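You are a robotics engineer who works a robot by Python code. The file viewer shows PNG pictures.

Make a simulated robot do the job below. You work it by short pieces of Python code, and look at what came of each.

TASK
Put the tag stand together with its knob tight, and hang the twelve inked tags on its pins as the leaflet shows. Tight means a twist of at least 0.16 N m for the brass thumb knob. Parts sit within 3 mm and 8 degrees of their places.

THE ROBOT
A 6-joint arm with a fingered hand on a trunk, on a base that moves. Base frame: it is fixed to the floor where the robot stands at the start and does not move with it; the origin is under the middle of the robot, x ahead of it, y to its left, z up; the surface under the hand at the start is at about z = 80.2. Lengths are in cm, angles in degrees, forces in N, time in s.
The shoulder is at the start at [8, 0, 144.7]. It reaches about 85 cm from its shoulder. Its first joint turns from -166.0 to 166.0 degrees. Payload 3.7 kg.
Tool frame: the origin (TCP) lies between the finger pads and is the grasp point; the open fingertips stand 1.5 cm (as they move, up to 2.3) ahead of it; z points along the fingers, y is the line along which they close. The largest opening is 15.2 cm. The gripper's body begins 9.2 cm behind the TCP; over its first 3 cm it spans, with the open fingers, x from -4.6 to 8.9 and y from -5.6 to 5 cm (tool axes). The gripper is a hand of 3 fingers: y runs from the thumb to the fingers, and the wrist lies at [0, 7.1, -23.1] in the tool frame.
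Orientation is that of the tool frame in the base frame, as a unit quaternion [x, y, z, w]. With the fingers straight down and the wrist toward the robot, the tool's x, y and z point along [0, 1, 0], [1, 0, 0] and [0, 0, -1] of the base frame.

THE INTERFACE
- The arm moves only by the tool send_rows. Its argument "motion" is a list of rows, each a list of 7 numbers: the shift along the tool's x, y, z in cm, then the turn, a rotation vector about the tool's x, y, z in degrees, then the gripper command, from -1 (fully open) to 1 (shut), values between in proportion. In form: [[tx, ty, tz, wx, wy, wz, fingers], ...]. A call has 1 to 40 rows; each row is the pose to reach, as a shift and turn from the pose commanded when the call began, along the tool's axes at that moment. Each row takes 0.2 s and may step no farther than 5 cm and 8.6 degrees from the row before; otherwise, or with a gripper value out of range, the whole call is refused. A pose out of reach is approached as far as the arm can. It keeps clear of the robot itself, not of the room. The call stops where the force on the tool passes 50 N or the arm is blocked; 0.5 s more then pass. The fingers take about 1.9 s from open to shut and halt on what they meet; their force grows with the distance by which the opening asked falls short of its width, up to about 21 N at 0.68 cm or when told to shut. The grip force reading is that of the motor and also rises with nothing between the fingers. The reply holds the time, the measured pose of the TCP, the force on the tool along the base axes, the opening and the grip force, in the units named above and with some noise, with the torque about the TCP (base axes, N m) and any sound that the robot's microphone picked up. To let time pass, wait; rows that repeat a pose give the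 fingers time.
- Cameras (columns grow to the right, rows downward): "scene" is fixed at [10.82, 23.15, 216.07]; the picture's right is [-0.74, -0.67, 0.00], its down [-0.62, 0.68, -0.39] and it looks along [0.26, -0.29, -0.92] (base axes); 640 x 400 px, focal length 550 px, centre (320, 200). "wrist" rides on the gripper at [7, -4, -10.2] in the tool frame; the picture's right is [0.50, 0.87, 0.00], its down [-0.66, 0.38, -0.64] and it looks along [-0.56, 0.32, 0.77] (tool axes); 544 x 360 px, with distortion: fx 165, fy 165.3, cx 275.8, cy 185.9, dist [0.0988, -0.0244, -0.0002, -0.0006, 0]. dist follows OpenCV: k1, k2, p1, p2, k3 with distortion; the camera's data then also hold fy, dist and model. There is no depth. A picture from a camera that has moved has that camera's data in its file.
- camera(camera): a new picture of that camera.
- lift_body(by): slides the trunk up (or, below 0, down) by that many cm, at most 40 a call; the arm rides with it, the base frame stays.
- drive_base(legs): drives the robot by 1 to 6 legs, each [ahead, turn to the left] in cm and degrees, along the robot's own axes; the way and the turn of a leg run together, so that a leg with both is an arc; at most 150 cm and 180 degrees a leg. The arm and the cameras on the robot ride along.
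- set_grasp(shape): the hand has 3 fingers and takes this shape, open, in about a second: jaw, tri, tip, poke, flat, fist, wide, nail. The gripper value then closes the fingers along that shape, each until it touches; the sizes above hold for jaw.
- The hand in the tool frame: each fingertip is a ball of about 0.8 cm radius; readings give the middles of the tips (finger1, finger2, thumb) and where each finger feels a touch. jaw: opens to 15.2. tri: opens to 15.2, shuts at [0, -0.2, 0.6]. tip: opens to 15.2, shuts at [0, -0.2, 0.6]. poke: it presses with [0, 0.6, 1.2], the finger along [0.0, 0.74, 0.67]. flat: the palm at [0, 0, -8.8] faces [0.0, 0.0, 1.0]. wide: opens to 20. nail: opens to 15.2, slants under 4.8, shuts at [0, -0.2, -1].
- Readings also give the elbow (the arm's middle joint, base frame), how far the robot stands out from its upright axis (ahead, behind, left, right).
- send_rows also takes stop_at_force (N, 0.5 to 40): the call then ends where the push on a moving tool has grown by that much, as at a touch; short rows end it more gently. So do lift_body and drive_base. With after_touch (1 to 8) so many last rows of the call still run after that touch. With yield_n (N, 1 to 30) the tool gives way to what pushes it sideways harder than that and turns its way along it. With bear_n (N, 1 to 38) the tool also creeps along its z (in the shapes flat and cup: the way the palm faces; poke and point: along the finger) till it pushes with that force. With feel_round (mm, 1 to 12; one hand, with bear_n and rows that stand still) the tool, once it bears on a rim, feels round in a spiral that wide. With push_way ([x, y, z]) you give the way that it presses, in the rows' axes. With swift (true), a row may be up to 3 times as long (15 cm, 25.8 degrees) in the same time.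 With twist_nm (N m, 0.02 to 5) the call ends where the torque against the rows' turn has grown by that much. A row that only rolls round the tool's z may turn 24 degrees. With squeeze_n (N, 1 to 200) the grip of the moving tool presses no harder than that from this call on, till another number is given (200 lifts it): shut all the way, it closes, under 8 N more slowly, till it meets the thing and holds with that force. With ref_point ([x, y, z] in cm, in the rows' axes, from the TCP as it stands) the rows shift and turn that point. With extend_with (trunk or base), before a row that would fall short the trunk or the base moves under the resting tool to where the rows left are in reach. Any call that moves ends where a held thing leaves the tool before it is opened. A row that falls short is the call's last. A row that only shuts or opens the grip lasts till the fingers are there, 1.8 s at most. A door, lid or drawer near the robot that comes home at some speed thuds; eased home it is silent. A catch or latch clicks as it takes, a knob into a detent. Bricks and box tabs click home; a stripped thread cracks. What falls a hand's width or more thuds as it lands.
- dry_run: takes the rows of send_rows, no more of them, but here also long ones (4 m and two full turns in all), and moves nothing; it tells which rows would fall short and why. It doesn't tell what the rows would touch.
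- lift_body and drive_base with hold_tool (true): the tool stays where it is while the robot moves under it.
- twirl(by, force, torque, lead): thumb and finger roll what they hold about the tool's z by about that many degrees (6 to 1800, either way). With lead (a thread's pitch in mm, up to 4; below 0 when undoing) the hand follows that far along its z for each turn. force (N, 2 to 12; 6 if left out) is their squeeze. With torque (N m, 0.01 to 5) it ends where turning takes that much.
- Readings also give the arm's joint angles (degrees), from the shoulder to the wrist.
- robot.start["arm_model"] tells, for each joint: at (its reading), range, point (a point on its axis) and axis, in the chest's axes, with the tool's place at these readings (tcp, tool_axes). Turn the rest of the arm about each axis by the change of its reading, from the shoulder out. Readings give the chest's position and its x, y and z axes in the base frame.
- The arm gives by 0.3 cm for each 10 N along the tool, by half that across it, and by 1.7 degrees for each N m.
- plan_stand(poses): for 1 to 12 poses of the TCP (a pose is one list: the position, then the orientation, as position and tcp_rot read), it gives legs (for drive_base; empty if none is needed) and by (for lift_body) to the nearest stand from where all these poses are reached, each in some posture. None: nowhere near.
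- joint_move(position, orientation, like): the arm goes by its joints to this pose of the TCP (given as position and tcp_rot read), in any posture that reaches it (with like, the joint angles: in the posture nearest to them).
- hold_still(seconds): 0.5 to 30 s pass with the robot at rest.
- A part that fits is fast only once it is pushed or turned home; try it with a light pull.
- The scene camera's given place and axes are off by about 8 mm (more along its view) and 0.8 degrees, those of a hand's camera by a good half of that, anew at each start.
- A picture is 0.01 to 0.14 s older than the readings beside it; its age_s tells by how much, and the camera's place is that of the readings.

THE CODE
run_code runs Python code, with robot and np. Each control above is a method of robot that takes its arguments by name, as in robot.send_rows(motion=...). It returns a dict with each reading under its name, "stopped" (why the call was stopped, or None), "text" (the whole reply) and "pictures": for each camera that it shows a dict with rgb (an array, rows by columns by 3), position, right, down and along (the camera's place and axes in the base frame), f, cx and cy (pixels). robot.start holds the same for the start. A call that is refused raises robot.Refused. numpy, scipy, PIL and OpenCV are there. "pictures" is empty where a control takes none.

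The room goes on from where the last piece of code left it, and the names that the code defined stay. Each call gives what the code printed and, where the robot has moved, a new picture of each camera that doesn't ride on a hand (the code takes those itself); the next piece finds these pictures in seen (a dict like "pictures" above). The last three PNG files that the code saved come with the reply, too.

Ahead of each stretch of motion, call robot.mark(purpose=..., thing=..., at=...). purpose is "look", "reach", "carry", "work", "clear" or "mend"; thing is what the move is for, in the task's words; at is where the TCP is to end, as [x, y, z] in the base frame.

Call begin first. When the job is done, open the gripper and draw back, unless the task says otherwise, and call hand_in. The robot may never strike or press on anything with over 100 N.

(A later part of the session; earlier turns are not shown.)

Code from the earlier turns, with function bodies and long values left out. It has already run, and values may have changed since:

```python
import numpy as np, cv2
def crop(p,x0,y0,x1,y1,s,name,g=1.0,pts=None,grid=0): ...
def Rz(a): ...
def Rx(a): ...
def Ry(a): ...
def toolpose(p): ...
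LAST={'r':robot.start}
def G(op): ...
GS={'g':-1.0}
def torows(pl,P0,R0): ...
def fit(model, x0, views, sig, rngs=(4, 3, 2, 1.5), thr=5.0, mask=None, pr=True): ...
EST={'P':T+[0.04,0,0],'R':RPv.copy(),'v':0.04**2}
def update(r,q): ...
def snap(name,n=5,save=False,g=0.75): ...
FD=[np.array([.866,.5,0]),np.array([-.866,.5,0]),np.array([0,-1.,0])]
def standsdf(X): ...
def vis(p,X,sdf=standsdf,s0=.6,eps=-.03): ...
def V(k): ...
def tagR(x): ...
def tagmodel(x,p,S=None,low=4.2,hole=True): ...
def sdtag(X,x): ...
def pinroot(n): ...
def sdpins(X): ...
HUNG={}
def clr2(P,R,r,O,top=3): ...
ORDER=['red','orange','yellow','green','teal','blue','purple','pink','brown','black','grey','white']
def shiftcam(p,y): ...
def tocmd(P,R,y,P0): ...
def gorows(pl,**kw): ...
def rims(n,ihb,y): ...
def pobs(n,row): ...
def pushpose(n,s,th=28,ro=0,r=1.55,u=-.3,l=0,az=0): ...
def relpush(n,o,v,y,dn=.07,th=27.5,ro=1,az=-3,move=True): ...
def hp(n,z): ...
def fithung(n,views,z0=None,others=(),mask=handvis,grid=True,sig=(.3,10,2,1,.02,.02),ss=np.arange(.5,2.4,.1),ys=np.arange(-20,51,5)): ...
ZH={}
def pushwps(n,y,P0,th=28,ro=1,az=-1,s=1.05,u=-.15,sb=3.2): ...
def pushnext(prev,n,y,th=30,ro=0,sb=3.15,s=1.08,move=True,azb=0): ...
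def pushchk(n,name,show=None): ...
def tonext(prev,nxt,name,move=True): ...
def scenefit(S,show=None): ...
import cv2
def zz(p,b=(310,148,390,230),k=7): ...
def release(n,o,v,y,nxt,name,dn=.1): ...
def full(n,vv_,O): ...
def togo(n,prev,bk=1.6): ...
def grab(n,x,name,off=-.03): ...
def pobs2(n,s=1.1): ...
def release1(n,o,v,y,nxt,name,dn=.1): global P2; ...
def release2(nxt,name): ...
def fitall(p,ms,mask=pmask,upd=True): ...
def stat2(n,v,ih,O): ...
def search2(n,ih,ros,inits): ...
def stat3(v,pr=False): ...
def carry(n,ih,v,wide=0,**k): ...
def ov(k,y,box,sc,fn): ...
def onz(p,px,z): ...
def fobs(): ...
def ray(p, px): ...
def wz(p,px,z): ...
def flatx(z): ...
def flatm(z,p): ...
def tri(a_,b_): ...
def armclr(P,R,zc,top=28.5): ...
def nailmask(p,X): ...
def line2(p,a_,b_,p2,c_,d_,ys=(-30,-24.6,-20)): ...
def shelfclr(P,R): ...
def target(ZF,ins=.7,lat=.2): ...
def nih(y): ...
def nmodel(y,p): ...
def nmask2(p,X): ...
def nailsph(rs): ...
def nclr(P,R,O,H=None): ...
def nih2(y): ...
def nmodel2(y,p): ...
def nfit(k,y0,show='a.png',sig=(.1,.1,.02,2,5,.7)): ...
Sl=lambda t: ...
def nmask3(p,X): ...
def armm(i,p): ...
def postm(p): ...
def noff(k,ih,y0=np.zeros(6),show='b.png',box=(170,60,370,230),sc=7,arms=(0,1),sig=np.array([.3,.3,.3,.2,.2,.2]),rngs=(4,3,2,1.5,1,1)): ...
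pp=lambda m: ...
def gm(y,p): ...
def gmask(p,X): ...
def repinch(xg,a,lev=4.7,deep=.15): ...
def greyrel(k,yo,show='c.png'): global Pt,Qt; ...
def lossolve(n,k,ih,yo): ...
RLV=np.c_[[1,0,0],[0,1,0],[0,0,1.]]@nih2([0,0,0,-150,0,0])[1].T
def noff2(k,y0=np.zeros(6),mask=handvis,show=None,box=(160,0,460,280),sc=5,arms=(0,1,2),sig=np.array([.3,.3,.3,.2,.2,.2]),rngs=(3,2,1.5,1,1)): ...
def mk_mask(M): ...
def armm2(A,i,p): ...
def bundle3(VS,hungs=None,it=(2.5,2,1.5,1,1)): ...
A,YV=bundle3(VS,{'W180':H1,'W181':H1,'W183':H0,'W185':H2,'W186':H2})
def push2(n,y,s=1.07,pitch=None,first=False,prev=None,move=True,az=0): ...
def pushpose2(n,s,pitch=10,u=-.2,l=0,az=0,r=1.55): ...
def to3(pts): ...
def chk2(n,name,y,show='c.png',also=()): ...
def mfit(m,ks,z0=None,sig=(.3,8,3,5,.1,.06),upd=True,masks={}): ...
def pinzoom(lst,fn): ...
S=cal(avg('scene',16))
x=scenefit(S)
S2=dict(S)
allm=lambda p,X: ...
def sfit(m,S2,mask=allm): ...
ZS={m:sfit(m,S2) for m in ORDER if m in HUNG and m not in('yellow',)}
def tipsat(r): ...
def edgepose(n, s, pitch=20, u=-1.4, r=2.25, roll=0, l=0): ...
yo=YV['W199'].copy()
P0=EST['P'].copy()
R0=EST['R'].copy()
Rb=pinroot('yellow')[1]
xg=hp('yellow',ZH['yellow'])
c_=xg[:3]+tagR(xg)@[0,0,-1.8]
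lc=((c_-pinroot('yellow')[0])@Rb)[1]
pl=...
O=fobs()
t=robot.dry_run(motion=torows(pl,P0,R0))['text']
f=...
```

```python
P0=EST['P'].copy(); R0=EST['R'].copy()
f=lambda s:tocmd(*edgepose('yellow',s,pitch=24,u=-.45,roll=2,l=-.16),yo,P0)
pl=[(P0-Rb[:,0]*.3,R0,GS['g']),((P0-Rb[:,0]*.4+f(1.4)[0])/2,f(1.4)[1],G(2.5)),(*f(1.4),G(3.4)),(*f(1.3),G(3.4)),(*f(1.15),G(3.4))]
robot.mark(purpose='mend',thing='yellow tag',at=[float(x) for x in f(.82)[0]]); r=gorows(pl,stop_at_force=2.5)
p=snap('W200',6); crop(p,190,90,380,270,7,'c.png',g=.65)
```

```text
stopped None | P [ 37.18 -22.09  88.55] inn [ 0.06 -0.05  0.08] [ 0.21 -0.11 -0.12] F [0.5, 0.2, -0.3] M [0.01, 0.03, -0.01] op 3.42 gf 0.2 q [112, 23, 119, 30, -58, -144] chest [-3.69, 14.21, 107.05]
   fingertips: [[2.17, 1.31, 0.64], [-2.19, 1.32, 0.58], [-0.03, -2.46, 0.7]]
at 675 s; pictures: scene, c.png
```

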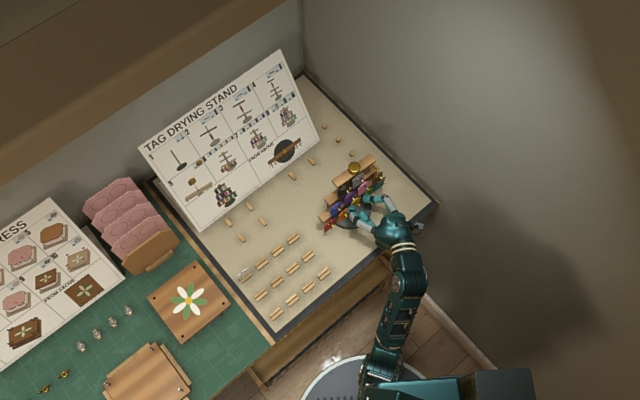

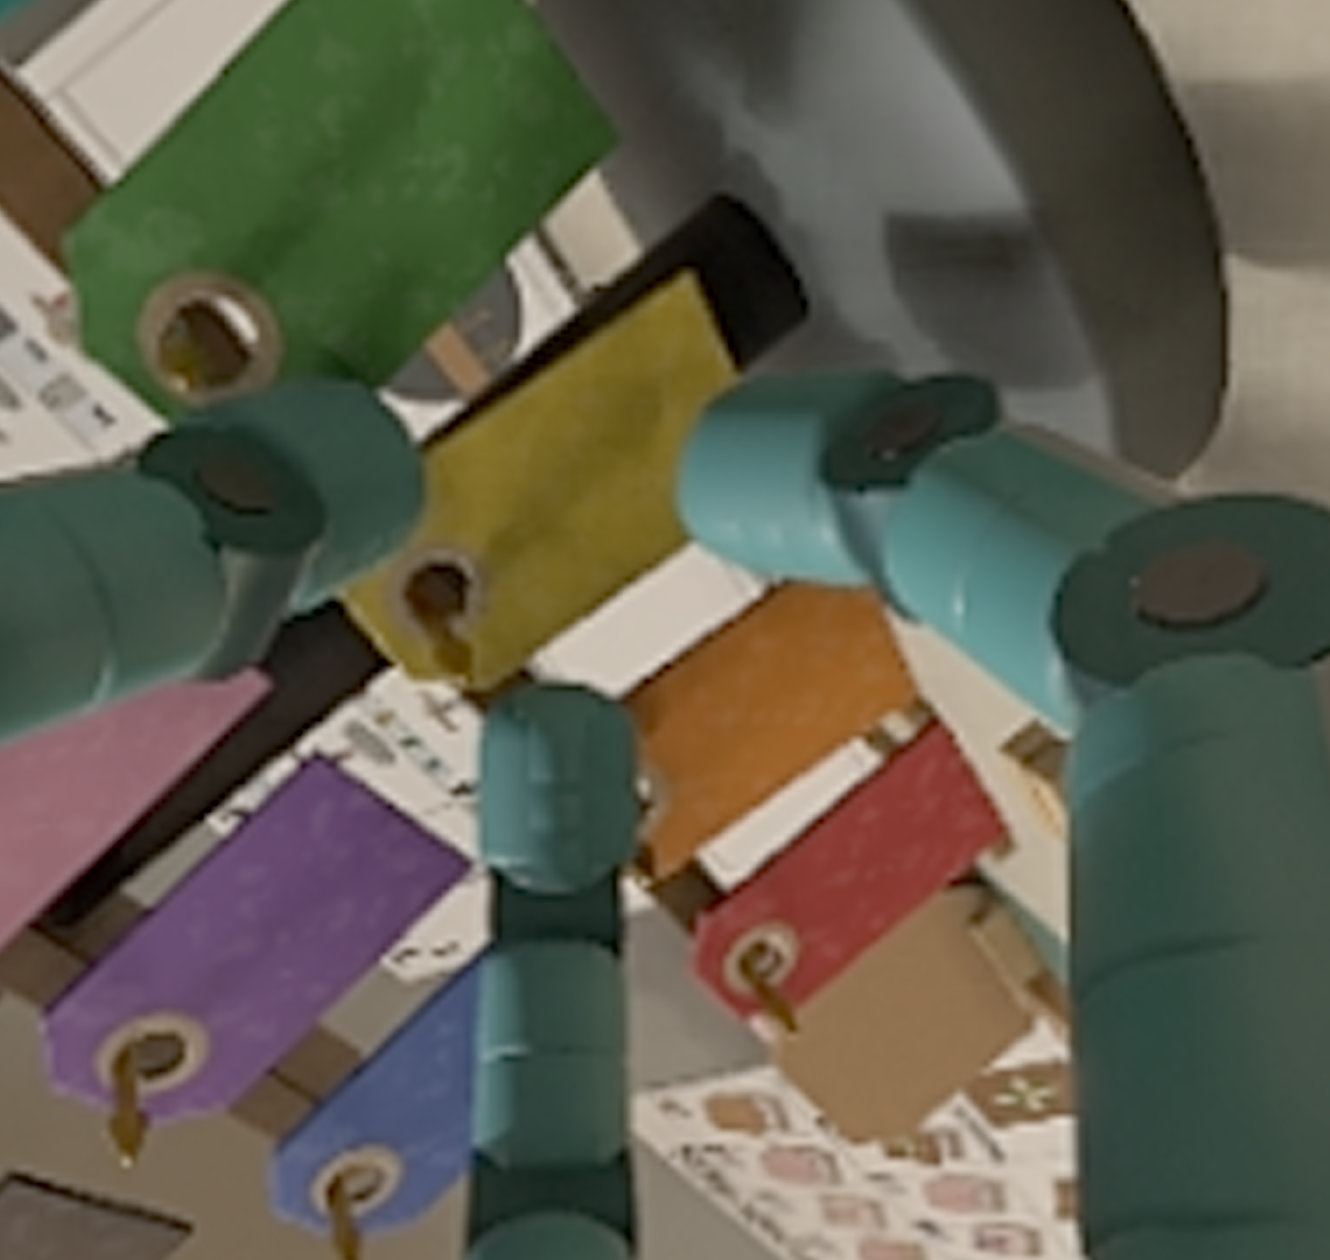

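```python
ME=np.zeros((1080,1632),np.uint8)
for poly in([(-700,500),(0,475),(130,450),(200,400),(300,365),(380,380),(435,450),(430,520),(370,575),(300,615),(230,690),(0,755),(-700,900)],[(465,720),(500,678),(560,668),(625,685),(652,740),(650,1400),(440,1400)],[(665,480),(690,410),(780,362),(1000,365),(1020,410),(1180,475),(1400,490),(1600,1400),(1055,1400),(1055,740),(880,600),(740,585),(680,540)]): cv2.fillPoly(ME,[to3(poly).astype(np.int32)],1)
ME[880:,:1400]=1; ME[560:,:450]=1; emask=mk_mask(ME)
def echk(n,k,y,show='c.png'):
    y=noff2(k,y,mask=emask,sig=np.array([.12,.12,.1,.15,.15,.15]),rngs=(2,1.5,1,1)); YV[k]=y; z=mfit(n,[k],masks={k:emask},sig=(.3,8,3,5,.1,.06)); x=hp(n,z); p=shiftcam(V(k),y); P,R=toolpose(V(k)['raw'])
    tp=np.array(LAST['r']['fingertips'])@R.T+P+y[:3]; print(' balls on tag (n,left,up)',np.round((tp[1:]-x[:3])@tagR(x),2).tolist())
    a,Rb=pinroot(n)
    if show: crop(p,225,125,315,215,14,show,g=.6,pts=np.vstack([tagmodel(x,p,low=5.75)[0],[a-Rb[:,0]*s for s in(1,1.5,2,2.5)]]))
    return y
yo=echk('yellow','W200',yo)
```

```text
W200 true-EST [ 0.15  0.11  0.03  0.17  0.03 -0.04] n 126 med 0.28 sd [0.03 0.01 0.01]
yellow ['W200'] fit [ 0.698 -1.857  1.939  4.902 -0.193  0.011] n [56] med 0.12 inl 0.89
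 balls on tag (n,left,up) [[-1.33, 2.18, -1.2], [-1.05, -2.17, -1.01]]
at 675 s; pictures: c.png
```

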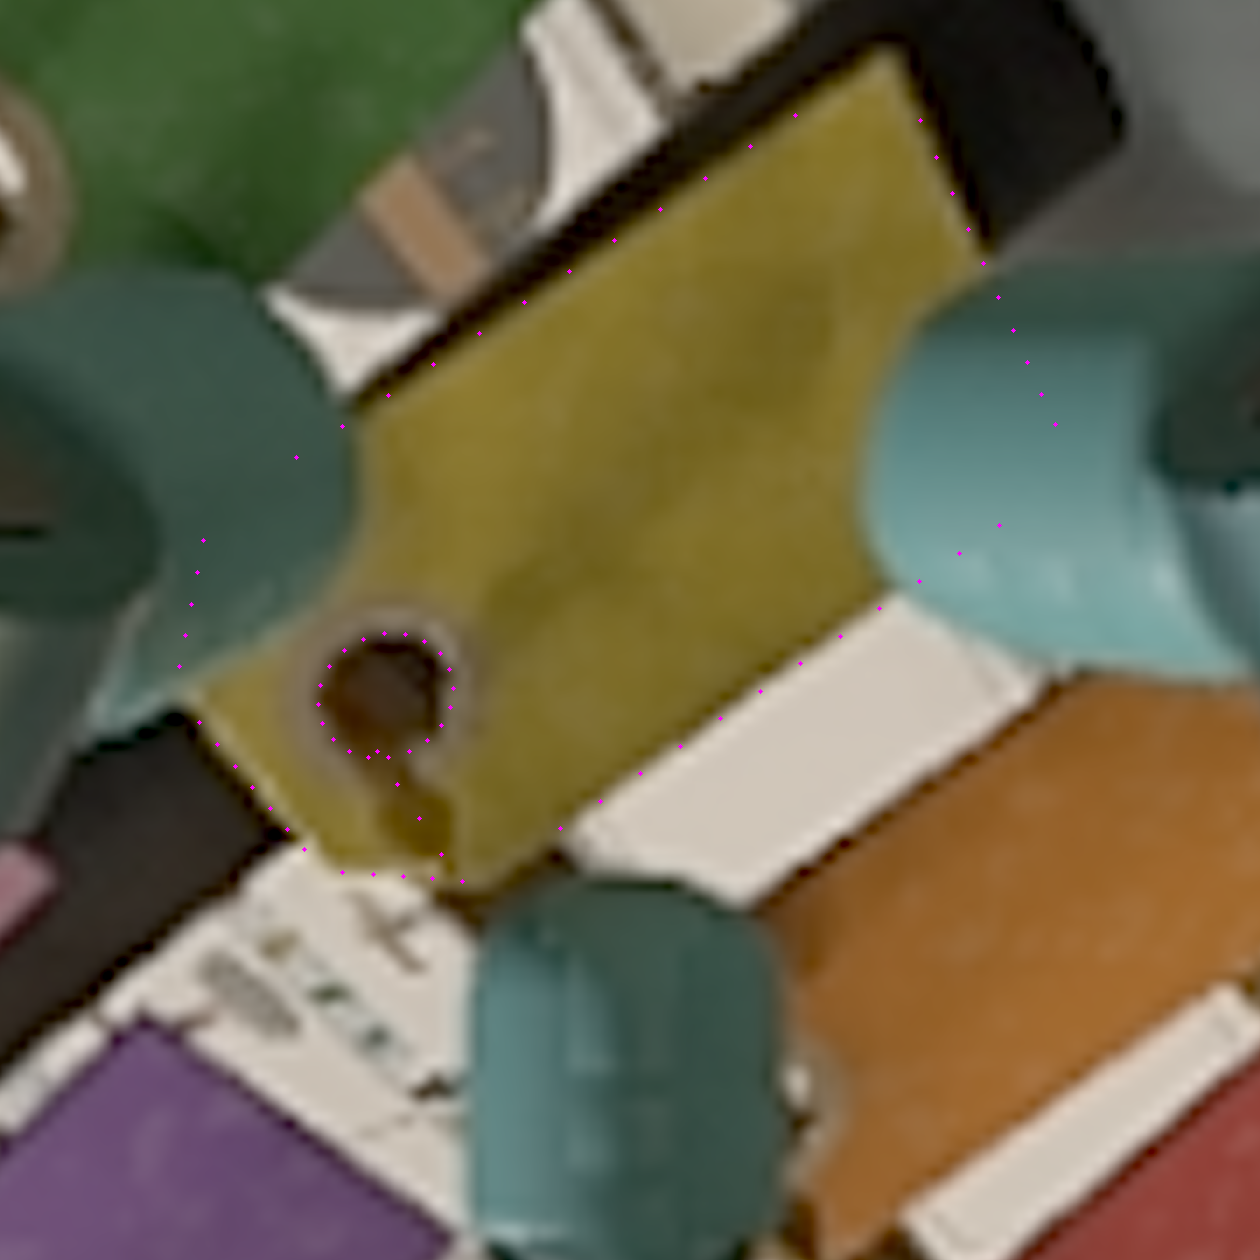

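```python
def epinch(n,adv,yaw=0,lat=0,up=0):
    P0=EST['P'].copy(); R0=EST['R'].copy(); Rb=pinroot(n)[1]; T_=np.array(LAST['r']['fingertips']); m=(T_[1]+T_[2])/2; R=Rz(yaw)@R0; P=P0+R0@m-R@m+Rb@[adv,lat,up]
    r=gorows([((P0+P)/2,R,GS['g']),(P,R,GS['g']),(P,R,G(2.9)),(P,R,G(2.3)),(P,R,G(2.3)),(P,R,G(2.3)),(P,R,G(2.3))],squeeze_n=2.5); return r
r=epinch('yellow',.3,-2)
p=snap('W201',6); yo=echk('yellow','W201',yo)
```

```text
stopped None | P [ 37.52 -22.08  88.53] inn [ 0.13  0.07 -0.04] [ 0.14 -0.08 -0.09] F [-0.8, 0.3, -0.2] M [0.02, -0.01, 0.03] op 3.15 gf 2.6 q [110, 22, 120, 26, -57, -141] chest [-3.68, 14.23, 107.05]
   mean force: [0.03, 1.11, -0.59] | fingertips: [[1.8, 1.12, 0.53], [-1.87, 1.09, 0.54], [0.02, -2.19, 0.53]] | touch: [-, [-2.01, 0.49, 1.39], -]
W201 true-EST [ 0.03  0.13  0.    0.03  0.11 -0.05] n 137 med 0.29 sd [0.02 0.01 0.01]
yellow ['W201'] fit [ 0.767 -6.25   3.568  1.124 -0.287  0.097] n [49] med 0.32 inl 0.67
 balls on tag (n,left,up) [[-1.2, 1.9, -1.35], [-0.91, -1.88, -1.39]]
at 683 s; pictures: scene, c.png
```

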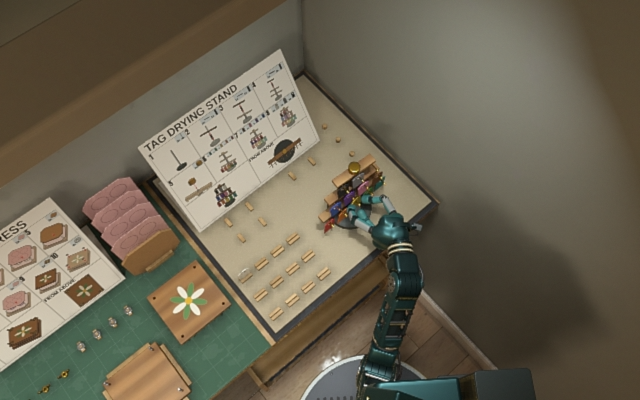

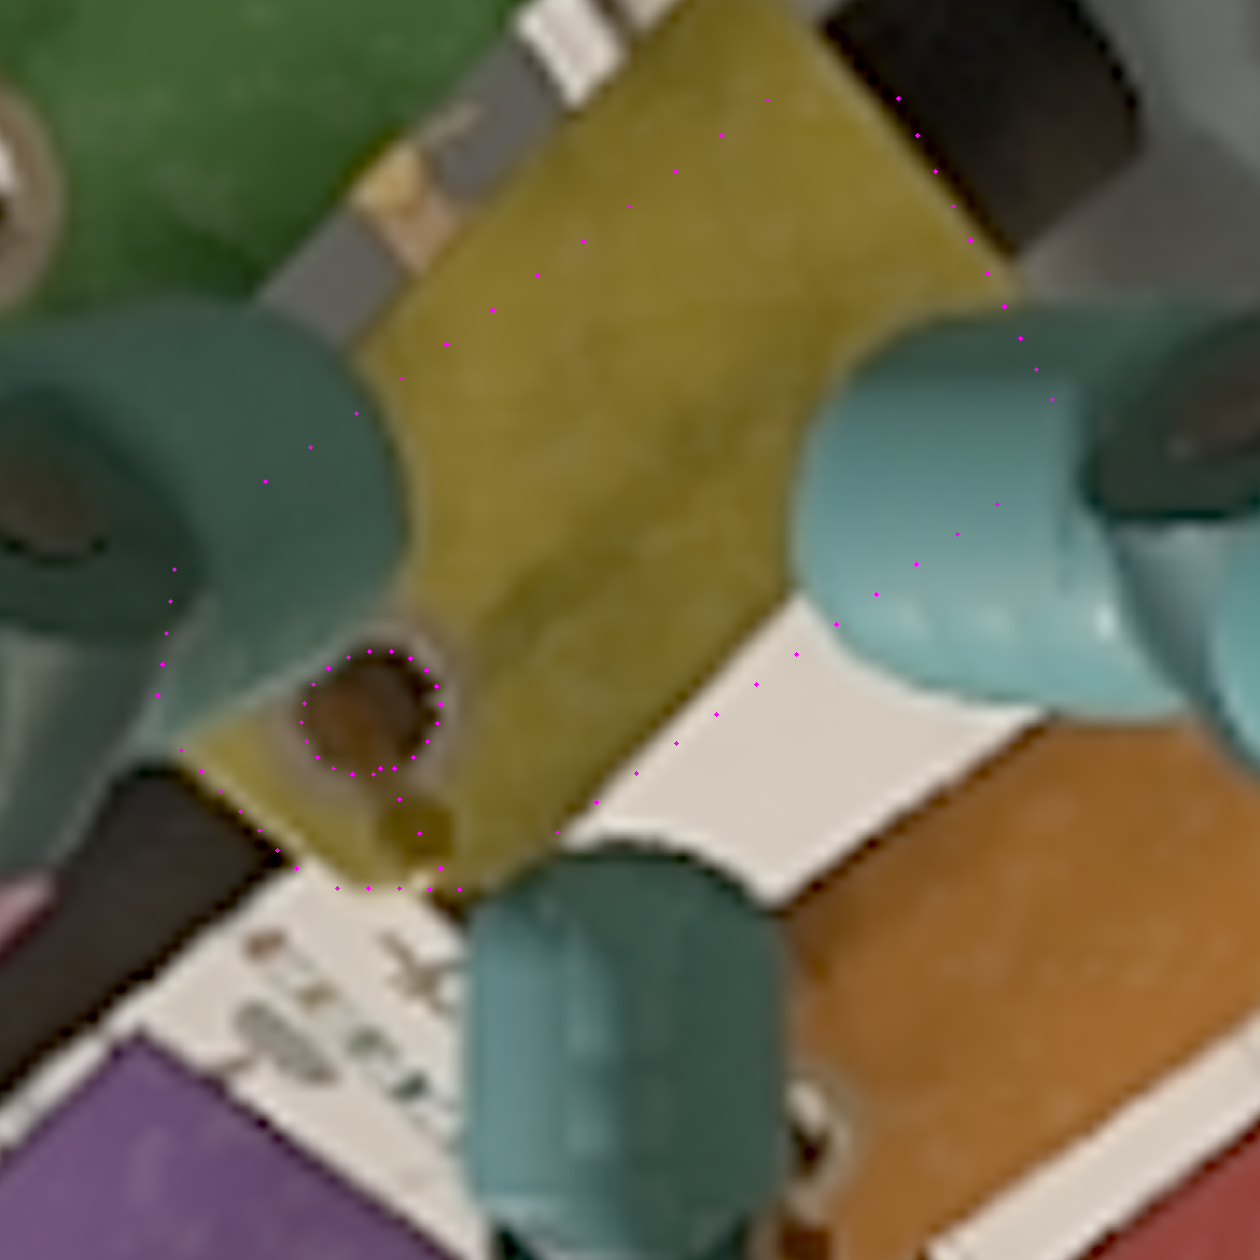

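```python
ME0=ME.copy()
for poly in([(340,400),(440,440),(450,520),(430,570),(330,620)],[(650,480),(680,410),(760,385),(760,600),(660,560)],[(470,700),(500,660),(560,650),(630,670),(650,720)]): cv2.fillPoly(ME,[to3(poly).astype(np.int32)],1)
ZH['yellow']=np.array([.75,-3,0,-7,-.2,.05]); z=mfit('yellow',['W201'],masks={'W201':emask},sig=(.3,8,5,8,.2,.15)); ZH['yellow']=z; yo=echk('yellow','W201',yo)
x=hp('yellow',ZH['yellow']); P,R=toolpose(V('W201')['raw']); print('touch on tag',np.round((R@[-2.01,.49,1.39]+P+yo[:3]-x[:3])@tagR(x),2),'thumb corner',np.round((R@[-.52,-2.03,1.38]+P+yo[:3]-x[:3])@tagR(x),2))
```

```text
yellow ['W201'] fit [ 0.795  1.4    3.365 -8.043 -0.25   0.085] n [51] med 0.09 inl 0.92
W201 true-EST [ 0.04  0.14  0.    0.06  0.11 -0.06] n 133 med 0.27 sd [0.02 0.01 0.01]
yellow ['W201'] fit [ 0.784  1.651  3.271 -7.937 -0.242  0.082] n [51] med 0.1 inl 0.92
 balls on tag (n,left,up) [[-0.91, 2.1, -0.98], [-1.14, -1.61, -1.65]]
touch on tag [ 0.01  1.59 -0.98] thumb corner [-0.18 -1.28 -1.53]
at 683 s; pictures: c.png
```

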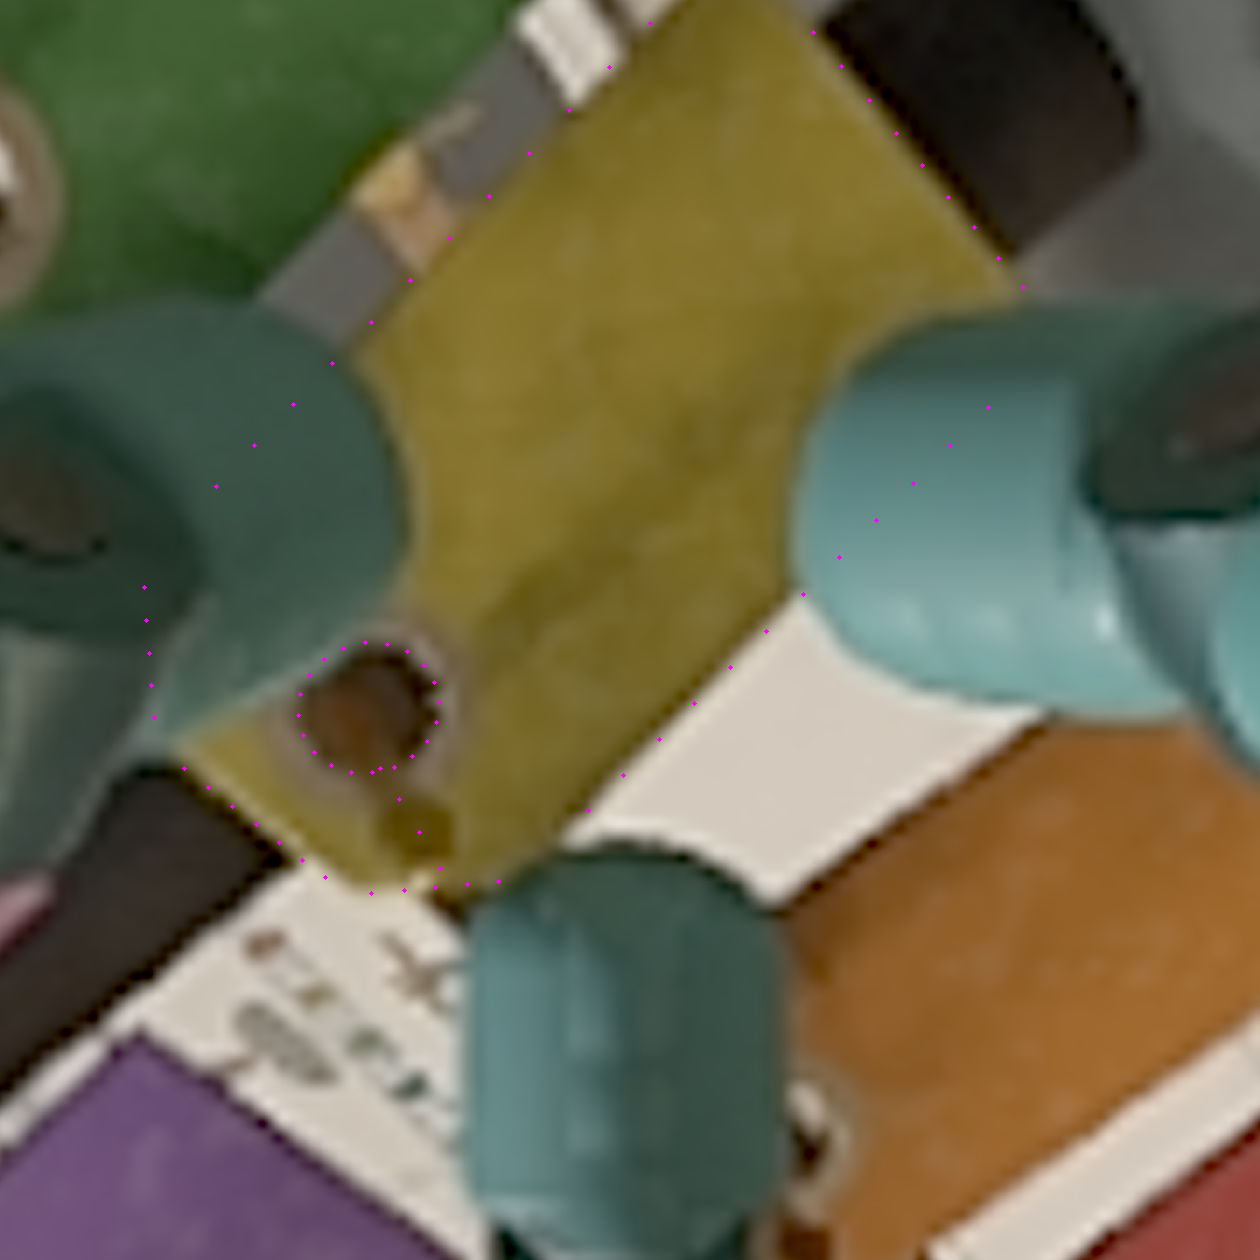

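```python
r=robot.send_rows(motion=[[0,0,0,0,0,0,G(3.4)]]*2); GS['g']=G(3.4); update(r,.02)
MEc=ME; ME=ME0; emask=mk_mask(ME0); emaskc=mk_mask(MEc)
ZH['yellow']=np.array([.75,0,0,4.9,-.19,0]); p=snap('W202',6); yo=echk('yellow','W202',yo)
```

```text
stopped None | P [ 37.54 -22.08  88.53] inn [ 0.07  0.01 -0.02] [ 0.03 -0.11 -0.07] F [0.4, 0.1, 0.2] M [-0.03, -0.01, 0.0] op 3.39 gf 0.1 q [110, 22, 120, 26, -57, -141] chest [-3.69, 14.21, 107.05]
   mean force: [-0.21, 0.42, -0.53] | fingertips: [[2.18, 1.25, 0.6], [-2.09, 1.17, 0.58], [0.04, -2.49, 0.54]]
W202 true-EST [ 0.09  0.15  0.02  0.17  0.   -0.02] n 138 med 0.27 sd [0.02 0.01 0.01]
yellow ['W202'] fit [ 0.683  0.635  1.698  3.492 -0.182  0.011] n [55] med 0.09 inl 0.93
 balls on tag (n,left,up) [[-0.9, 2.11, -1.17], [-1.12, -2.12, -1.07]]
at 686 s; pictures: scene, c.png
```

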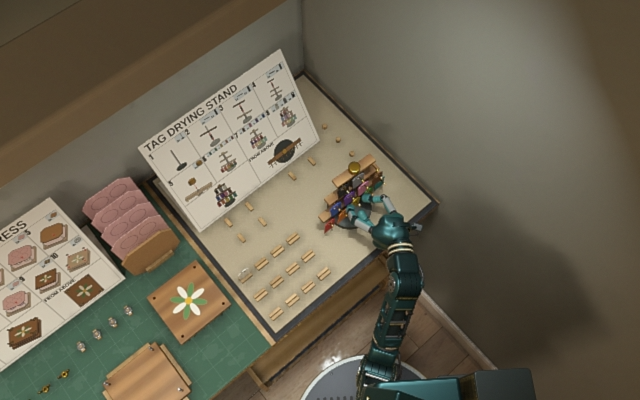

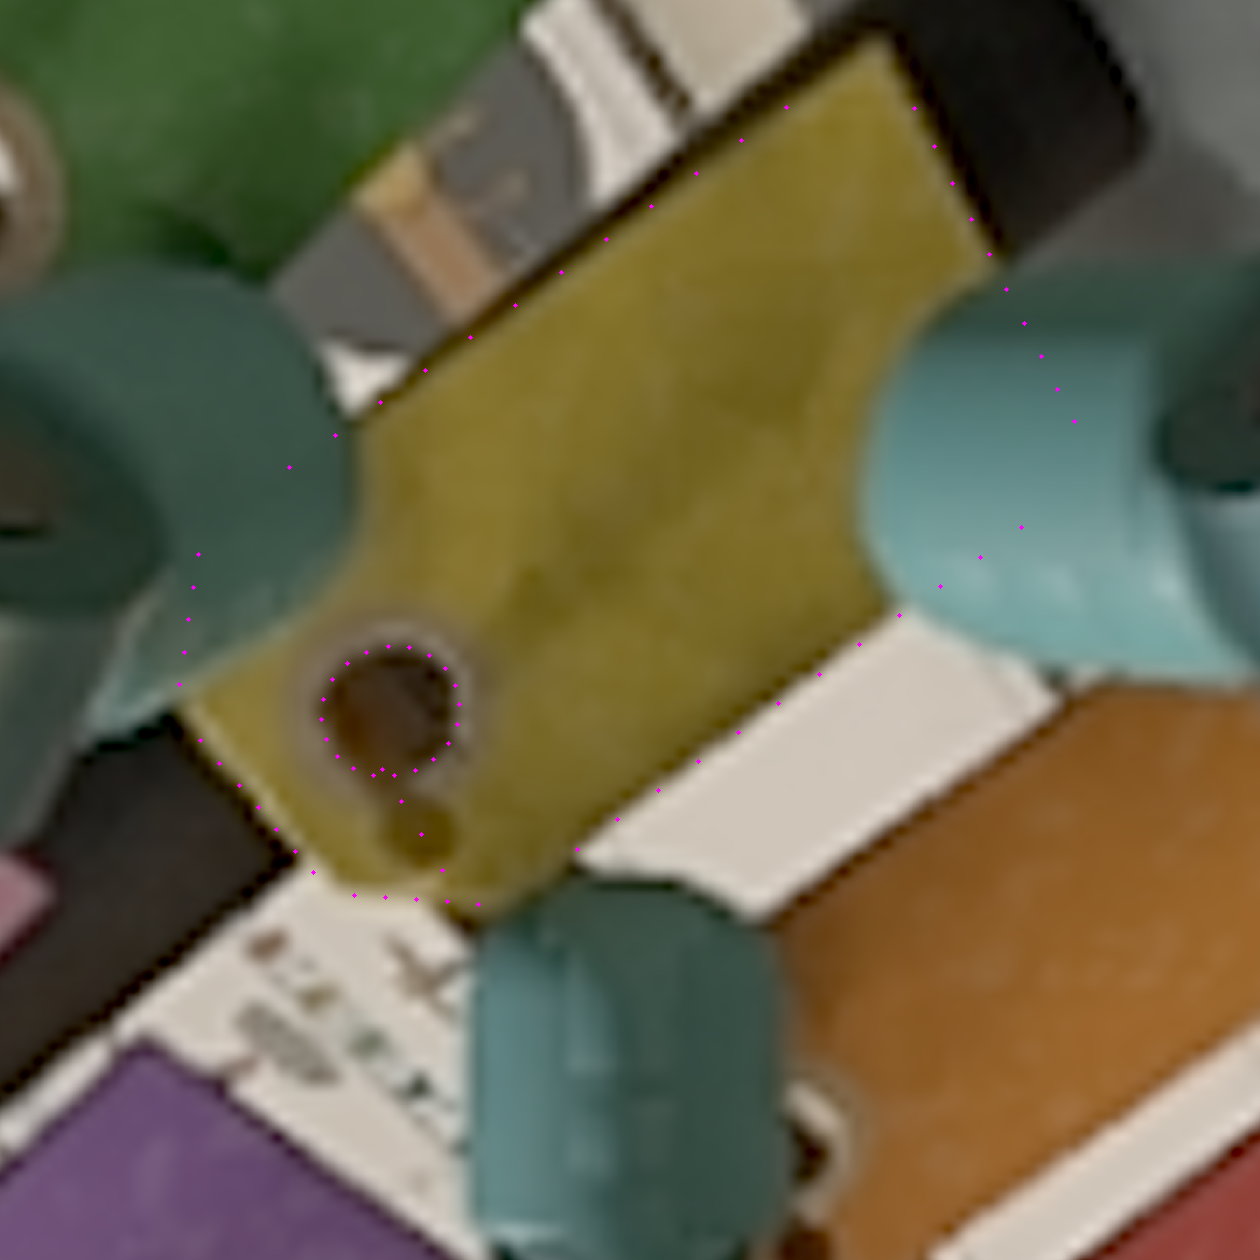

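```python
def epinch(n,adv,yaw=0,lat=0,up=0,op=3.75):
    P0=EST['P'].copy(); R0=EST['R'].copy(); Rb=pinroot(n)[1]; T_=np.array(LAST['r']['fingertips']); m=(T_[1]+T_[2])/2; R=Rz(yaw)@R0; P=P0+R0@m-R@m+Rb@[adv,lat,up]
    return gorows([(P0+(P-P0)*.2,R0,G(op)),(P0+(P-P0)*.7,R,G(op)),(P,R,G(op)),(P,R,G(2.5)),(P,R,G(2.5))],squeeze_n=3)
r=epinch('yellow',.2,2.8,lat=.03,up=-.05)
p=snap('W203',6); emask=emaskc; yo=echk('yellow','W203',yo)
```

```text
stopped None | P [ 37.75 -22.12  88.47] inn [ 0.07  0.01 -0.04] [ 0.04 -0.03 -0.29] F [-0.6, 0.0, 0.1] M [0.04, -0.02, 0.0] op 2.63 gf 2.9 q [111, 23, 118, 30, -57, -144] chest [-3.69, 14.22, 107.05]
   mean force: [-0.21, 0.08, -0.02] | fingertips: [[1.55, 0.95, 0.5], [-1.81, 0.94, 0.6], [-0.07, -2.17, 0.65]] | touch: [-, [-1.81, 0.69, 1.45], [-0.53, -2.17, 1.47]]
W203 true-EST [ 0.12  0.07 -0.02  0.15  0.01 -0.04] n 135 med 0.27 sd [0.02 0.01 0.01]
yellow ['W203'] fit [ 0.646 -1.391  9.15  -1.459 -0.267  0.029] n [49] med 0.14 inl 0.9
 balls on tag (n,left,up) [[-0.77, 1.85, -1.35], [-0.55, -1.71, -1.52]]
at 688 s; pictures: scene, c.png
```

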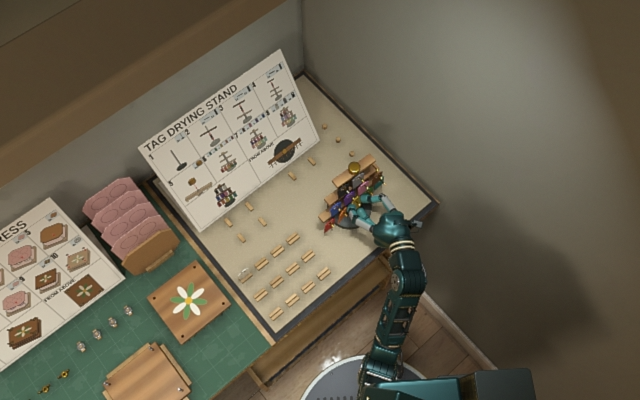

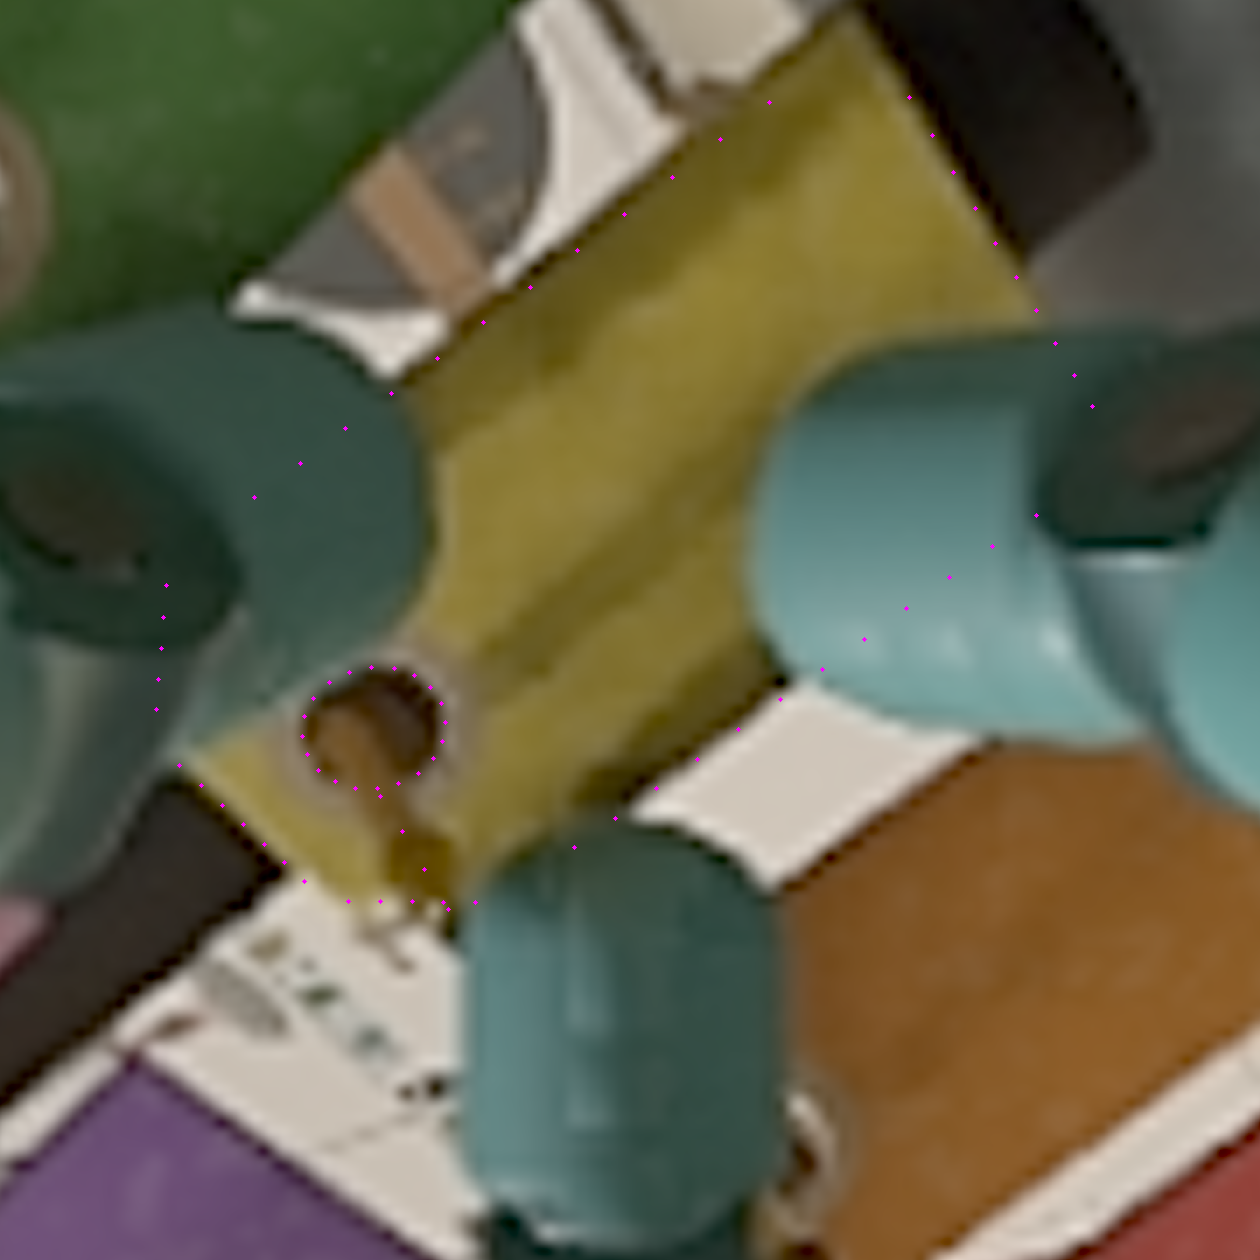

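```python
def epull(n,k,y,starget=.98):
    z=ZH[n]; a,Rb=pinroot(n); P0=EST['P'].copy(); R0=EST['R'].copy(); top=a+Rb@[-z[0],z[4],.16+z[5]]-y[:3]; pl=[]
    for t,up in((.15,.08),(.55,.1),(.9,.06),(1,-.01)):
        Q=Rb@Rz(-z[1]*t*.7)@Ry(-z[2]*t)@Rb.T; pl.append((top+Q@(P0-top)+Rb@[-(starget-z[0])*t,-np.sign(z[4])*max(0,abs(z[4])-.15)*t,up],Q@R0,GS['g']))
    O=fobs(); O.pop(n); print(clr2(pl[-1][0]+y[:3],pl[-1][1],2.1,O,3),clr2(pl[-1][0]+y[:3],pl[-1][1],2.55,O,3))
    robot.mark(purpose='work',thing=n+' tag',at=[float(t) for t in pl[-1][0]]); r=gorows(pl); ZH[n]=np.r_[starget,0,0,z[3:]]; HUNG[n]=hp(n,ZH[n]); snap(k,6); return echk(n,k,y)
yo=epull('yellow','W204',yo)
```

```text
[(0.14, 'pins/thumb'), (0.17, 'green/thumb'), (0.23, 'orange/f2')] [(-0.14, 'green/thumb'), (-0.1, 'pins/thumb'), (-0.07, 'orange/f2')]
stopped None | P [ 37.73 -22.01  88.19] inn [0.13 0.04 0.02] [-0.44  0.09 -0.06] F [-0.5, -0.2, -0.2] M [0.02, -0.01, 0.02] op 2.56 gf 3.2 q [113, 18, 114, 40, -44, -150] chest [-3.69, 14.22, 107.05]
   fingertips: [[1.49, 0.9, 0.4], [-1.81, 0.94, 0.6], [-0.07, -2.17, 0.65]] | touch: [-, [-1.86, 0.69, 1.45], [-0.47, -2.24, 1.44]]
W204 true-EST [ 0.15  0.09 -0.02 -0.28  0.05 -0.1 ] n 126 med 0.22 sd [0.02 0.01 0.01]
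yellow ['W204'] fit [ 0.977  4.983  1.139 -3.879 -0.163  0.006] n [49] med 0.25 inl 0.71
 balls on tag (n,left,up) [[-0.51, 1.99, -1.25], [-0.63, -1.56, -1.57]]
at 689 s; pictures: scene, c.png
```

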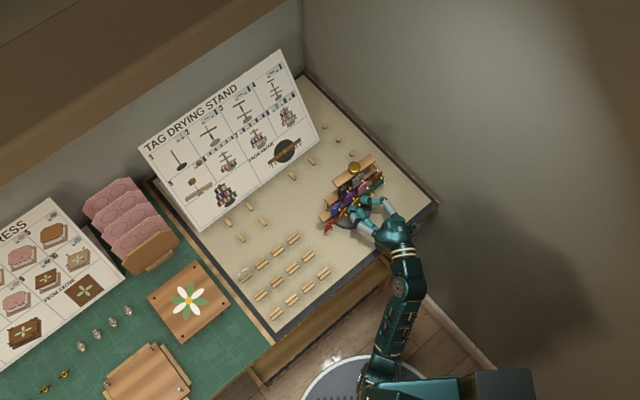

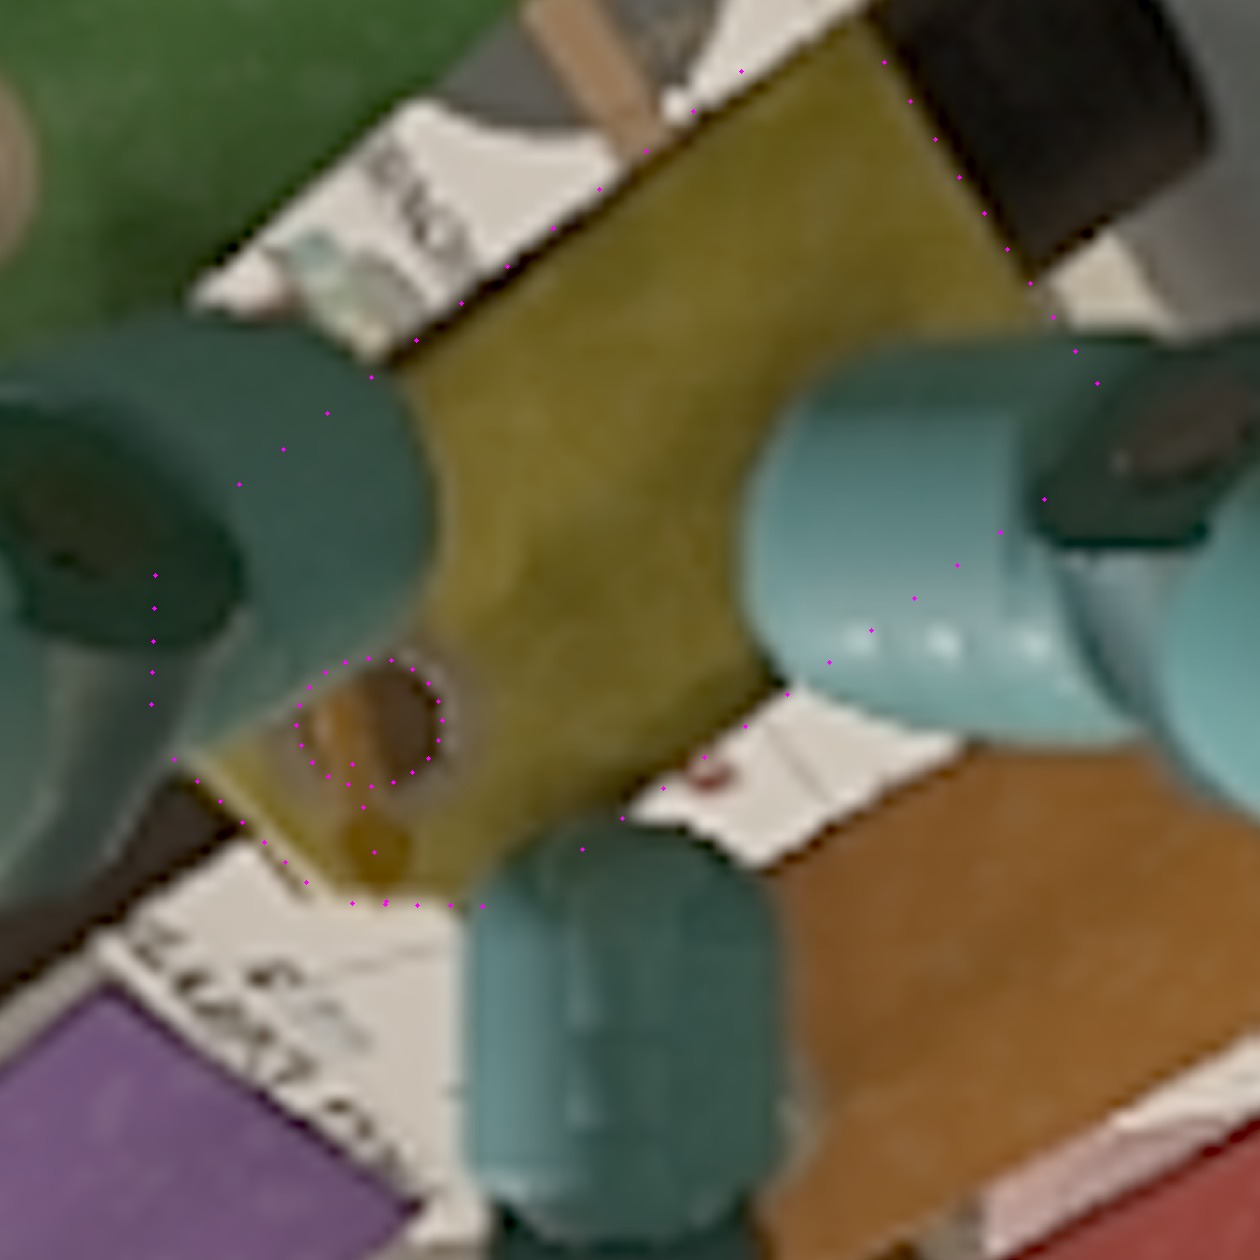

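```python
def erelease(n,back=2.0):
    P0=EST['P'].copy(); R0=EST['R'].copy(); Rb=pinroot(n)[1]
    return [(P0+Rb@[-.03,0,0],R0,G(3.55)),(P0+Rb@[-.08,0,0],R0,G(3.6)),(P0+Rb@[-.25,0,0],R0,G(3.75)),(P0+Rb@[-.55,0,0],R0,G(3.75)),(P0+Rb@[-1.2,0,0],R0,G(3.75)),(P0+Rb@[-back,0,0],R0,G(3.75))]
robot.mark(purpose='clear',thing='yellow tag',at=[float(t) for t in EST['P']-Rb[:,0]*2.2]); r=gorows(erelease('yellow',2.2))
emask=mk_mask(ME0); ZH['yellow']=np.array([.97,0,0,4,-.15,0]); p=snap('W205',8,True); yo=echk('yellow','W205',yo)
for m in('green','orange','red','purple'): mfit(m,['W205'],masks={'W205':emask})
```

```text
stopped None | P [ 35.52 -21.65  88.17] inn [-0.11  0.09 -0.08] [-0.23  0.18  0.06] F [0.1, 0.7, 0.2] M [-0.01, 0.0, -0.02] op 3.85 gf 0.0 q [116, 17, 117, 44, -47, -151] chest [-3.7, 14.22, 107.05]
   fingertips: [[2.37, 1.4, 0.62], [-2.41, 1.26, 0.56], [-0.03, -2.76, 0.65]]
W205 true-EST [ 0.05  0.13  0.   -0.15  0.15 -0.04] n 128 med 0.24 sd [0.03 0.01 0.01]
yellow ['W205'] fit [ 1.133 -0.16   2.622  1.415 -0.144 -0.005] n [43] med 0.13 inl 0.86
 balls on tag (n,left,up) [[-2.84, 2.47, -1.18], [-2.56, -2.2, -1.27]]
green ['W205'] fit [  0.734 -12.561   0.376  -5.199   0.197  -0.027] n [71] med 0.12 inl 0.79
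orange ['W205'] fit [ 1.042 12.493  2.239  2.934 -0.213 -0.016] n [23] med 0.06 inl 1.0
red ['W205'] fit [ 0.867 -0.226  4.611  0.142  0.037  0.029] n [62] med 0.14 inl 0.82
purple ['W205'] fit [ 1.012  0.899 -1.793 -4.803  0.077 -0.142] n [70] med 0.13 inl 0.86
at 691 s; pictures: scene, W205.png, c.png
```

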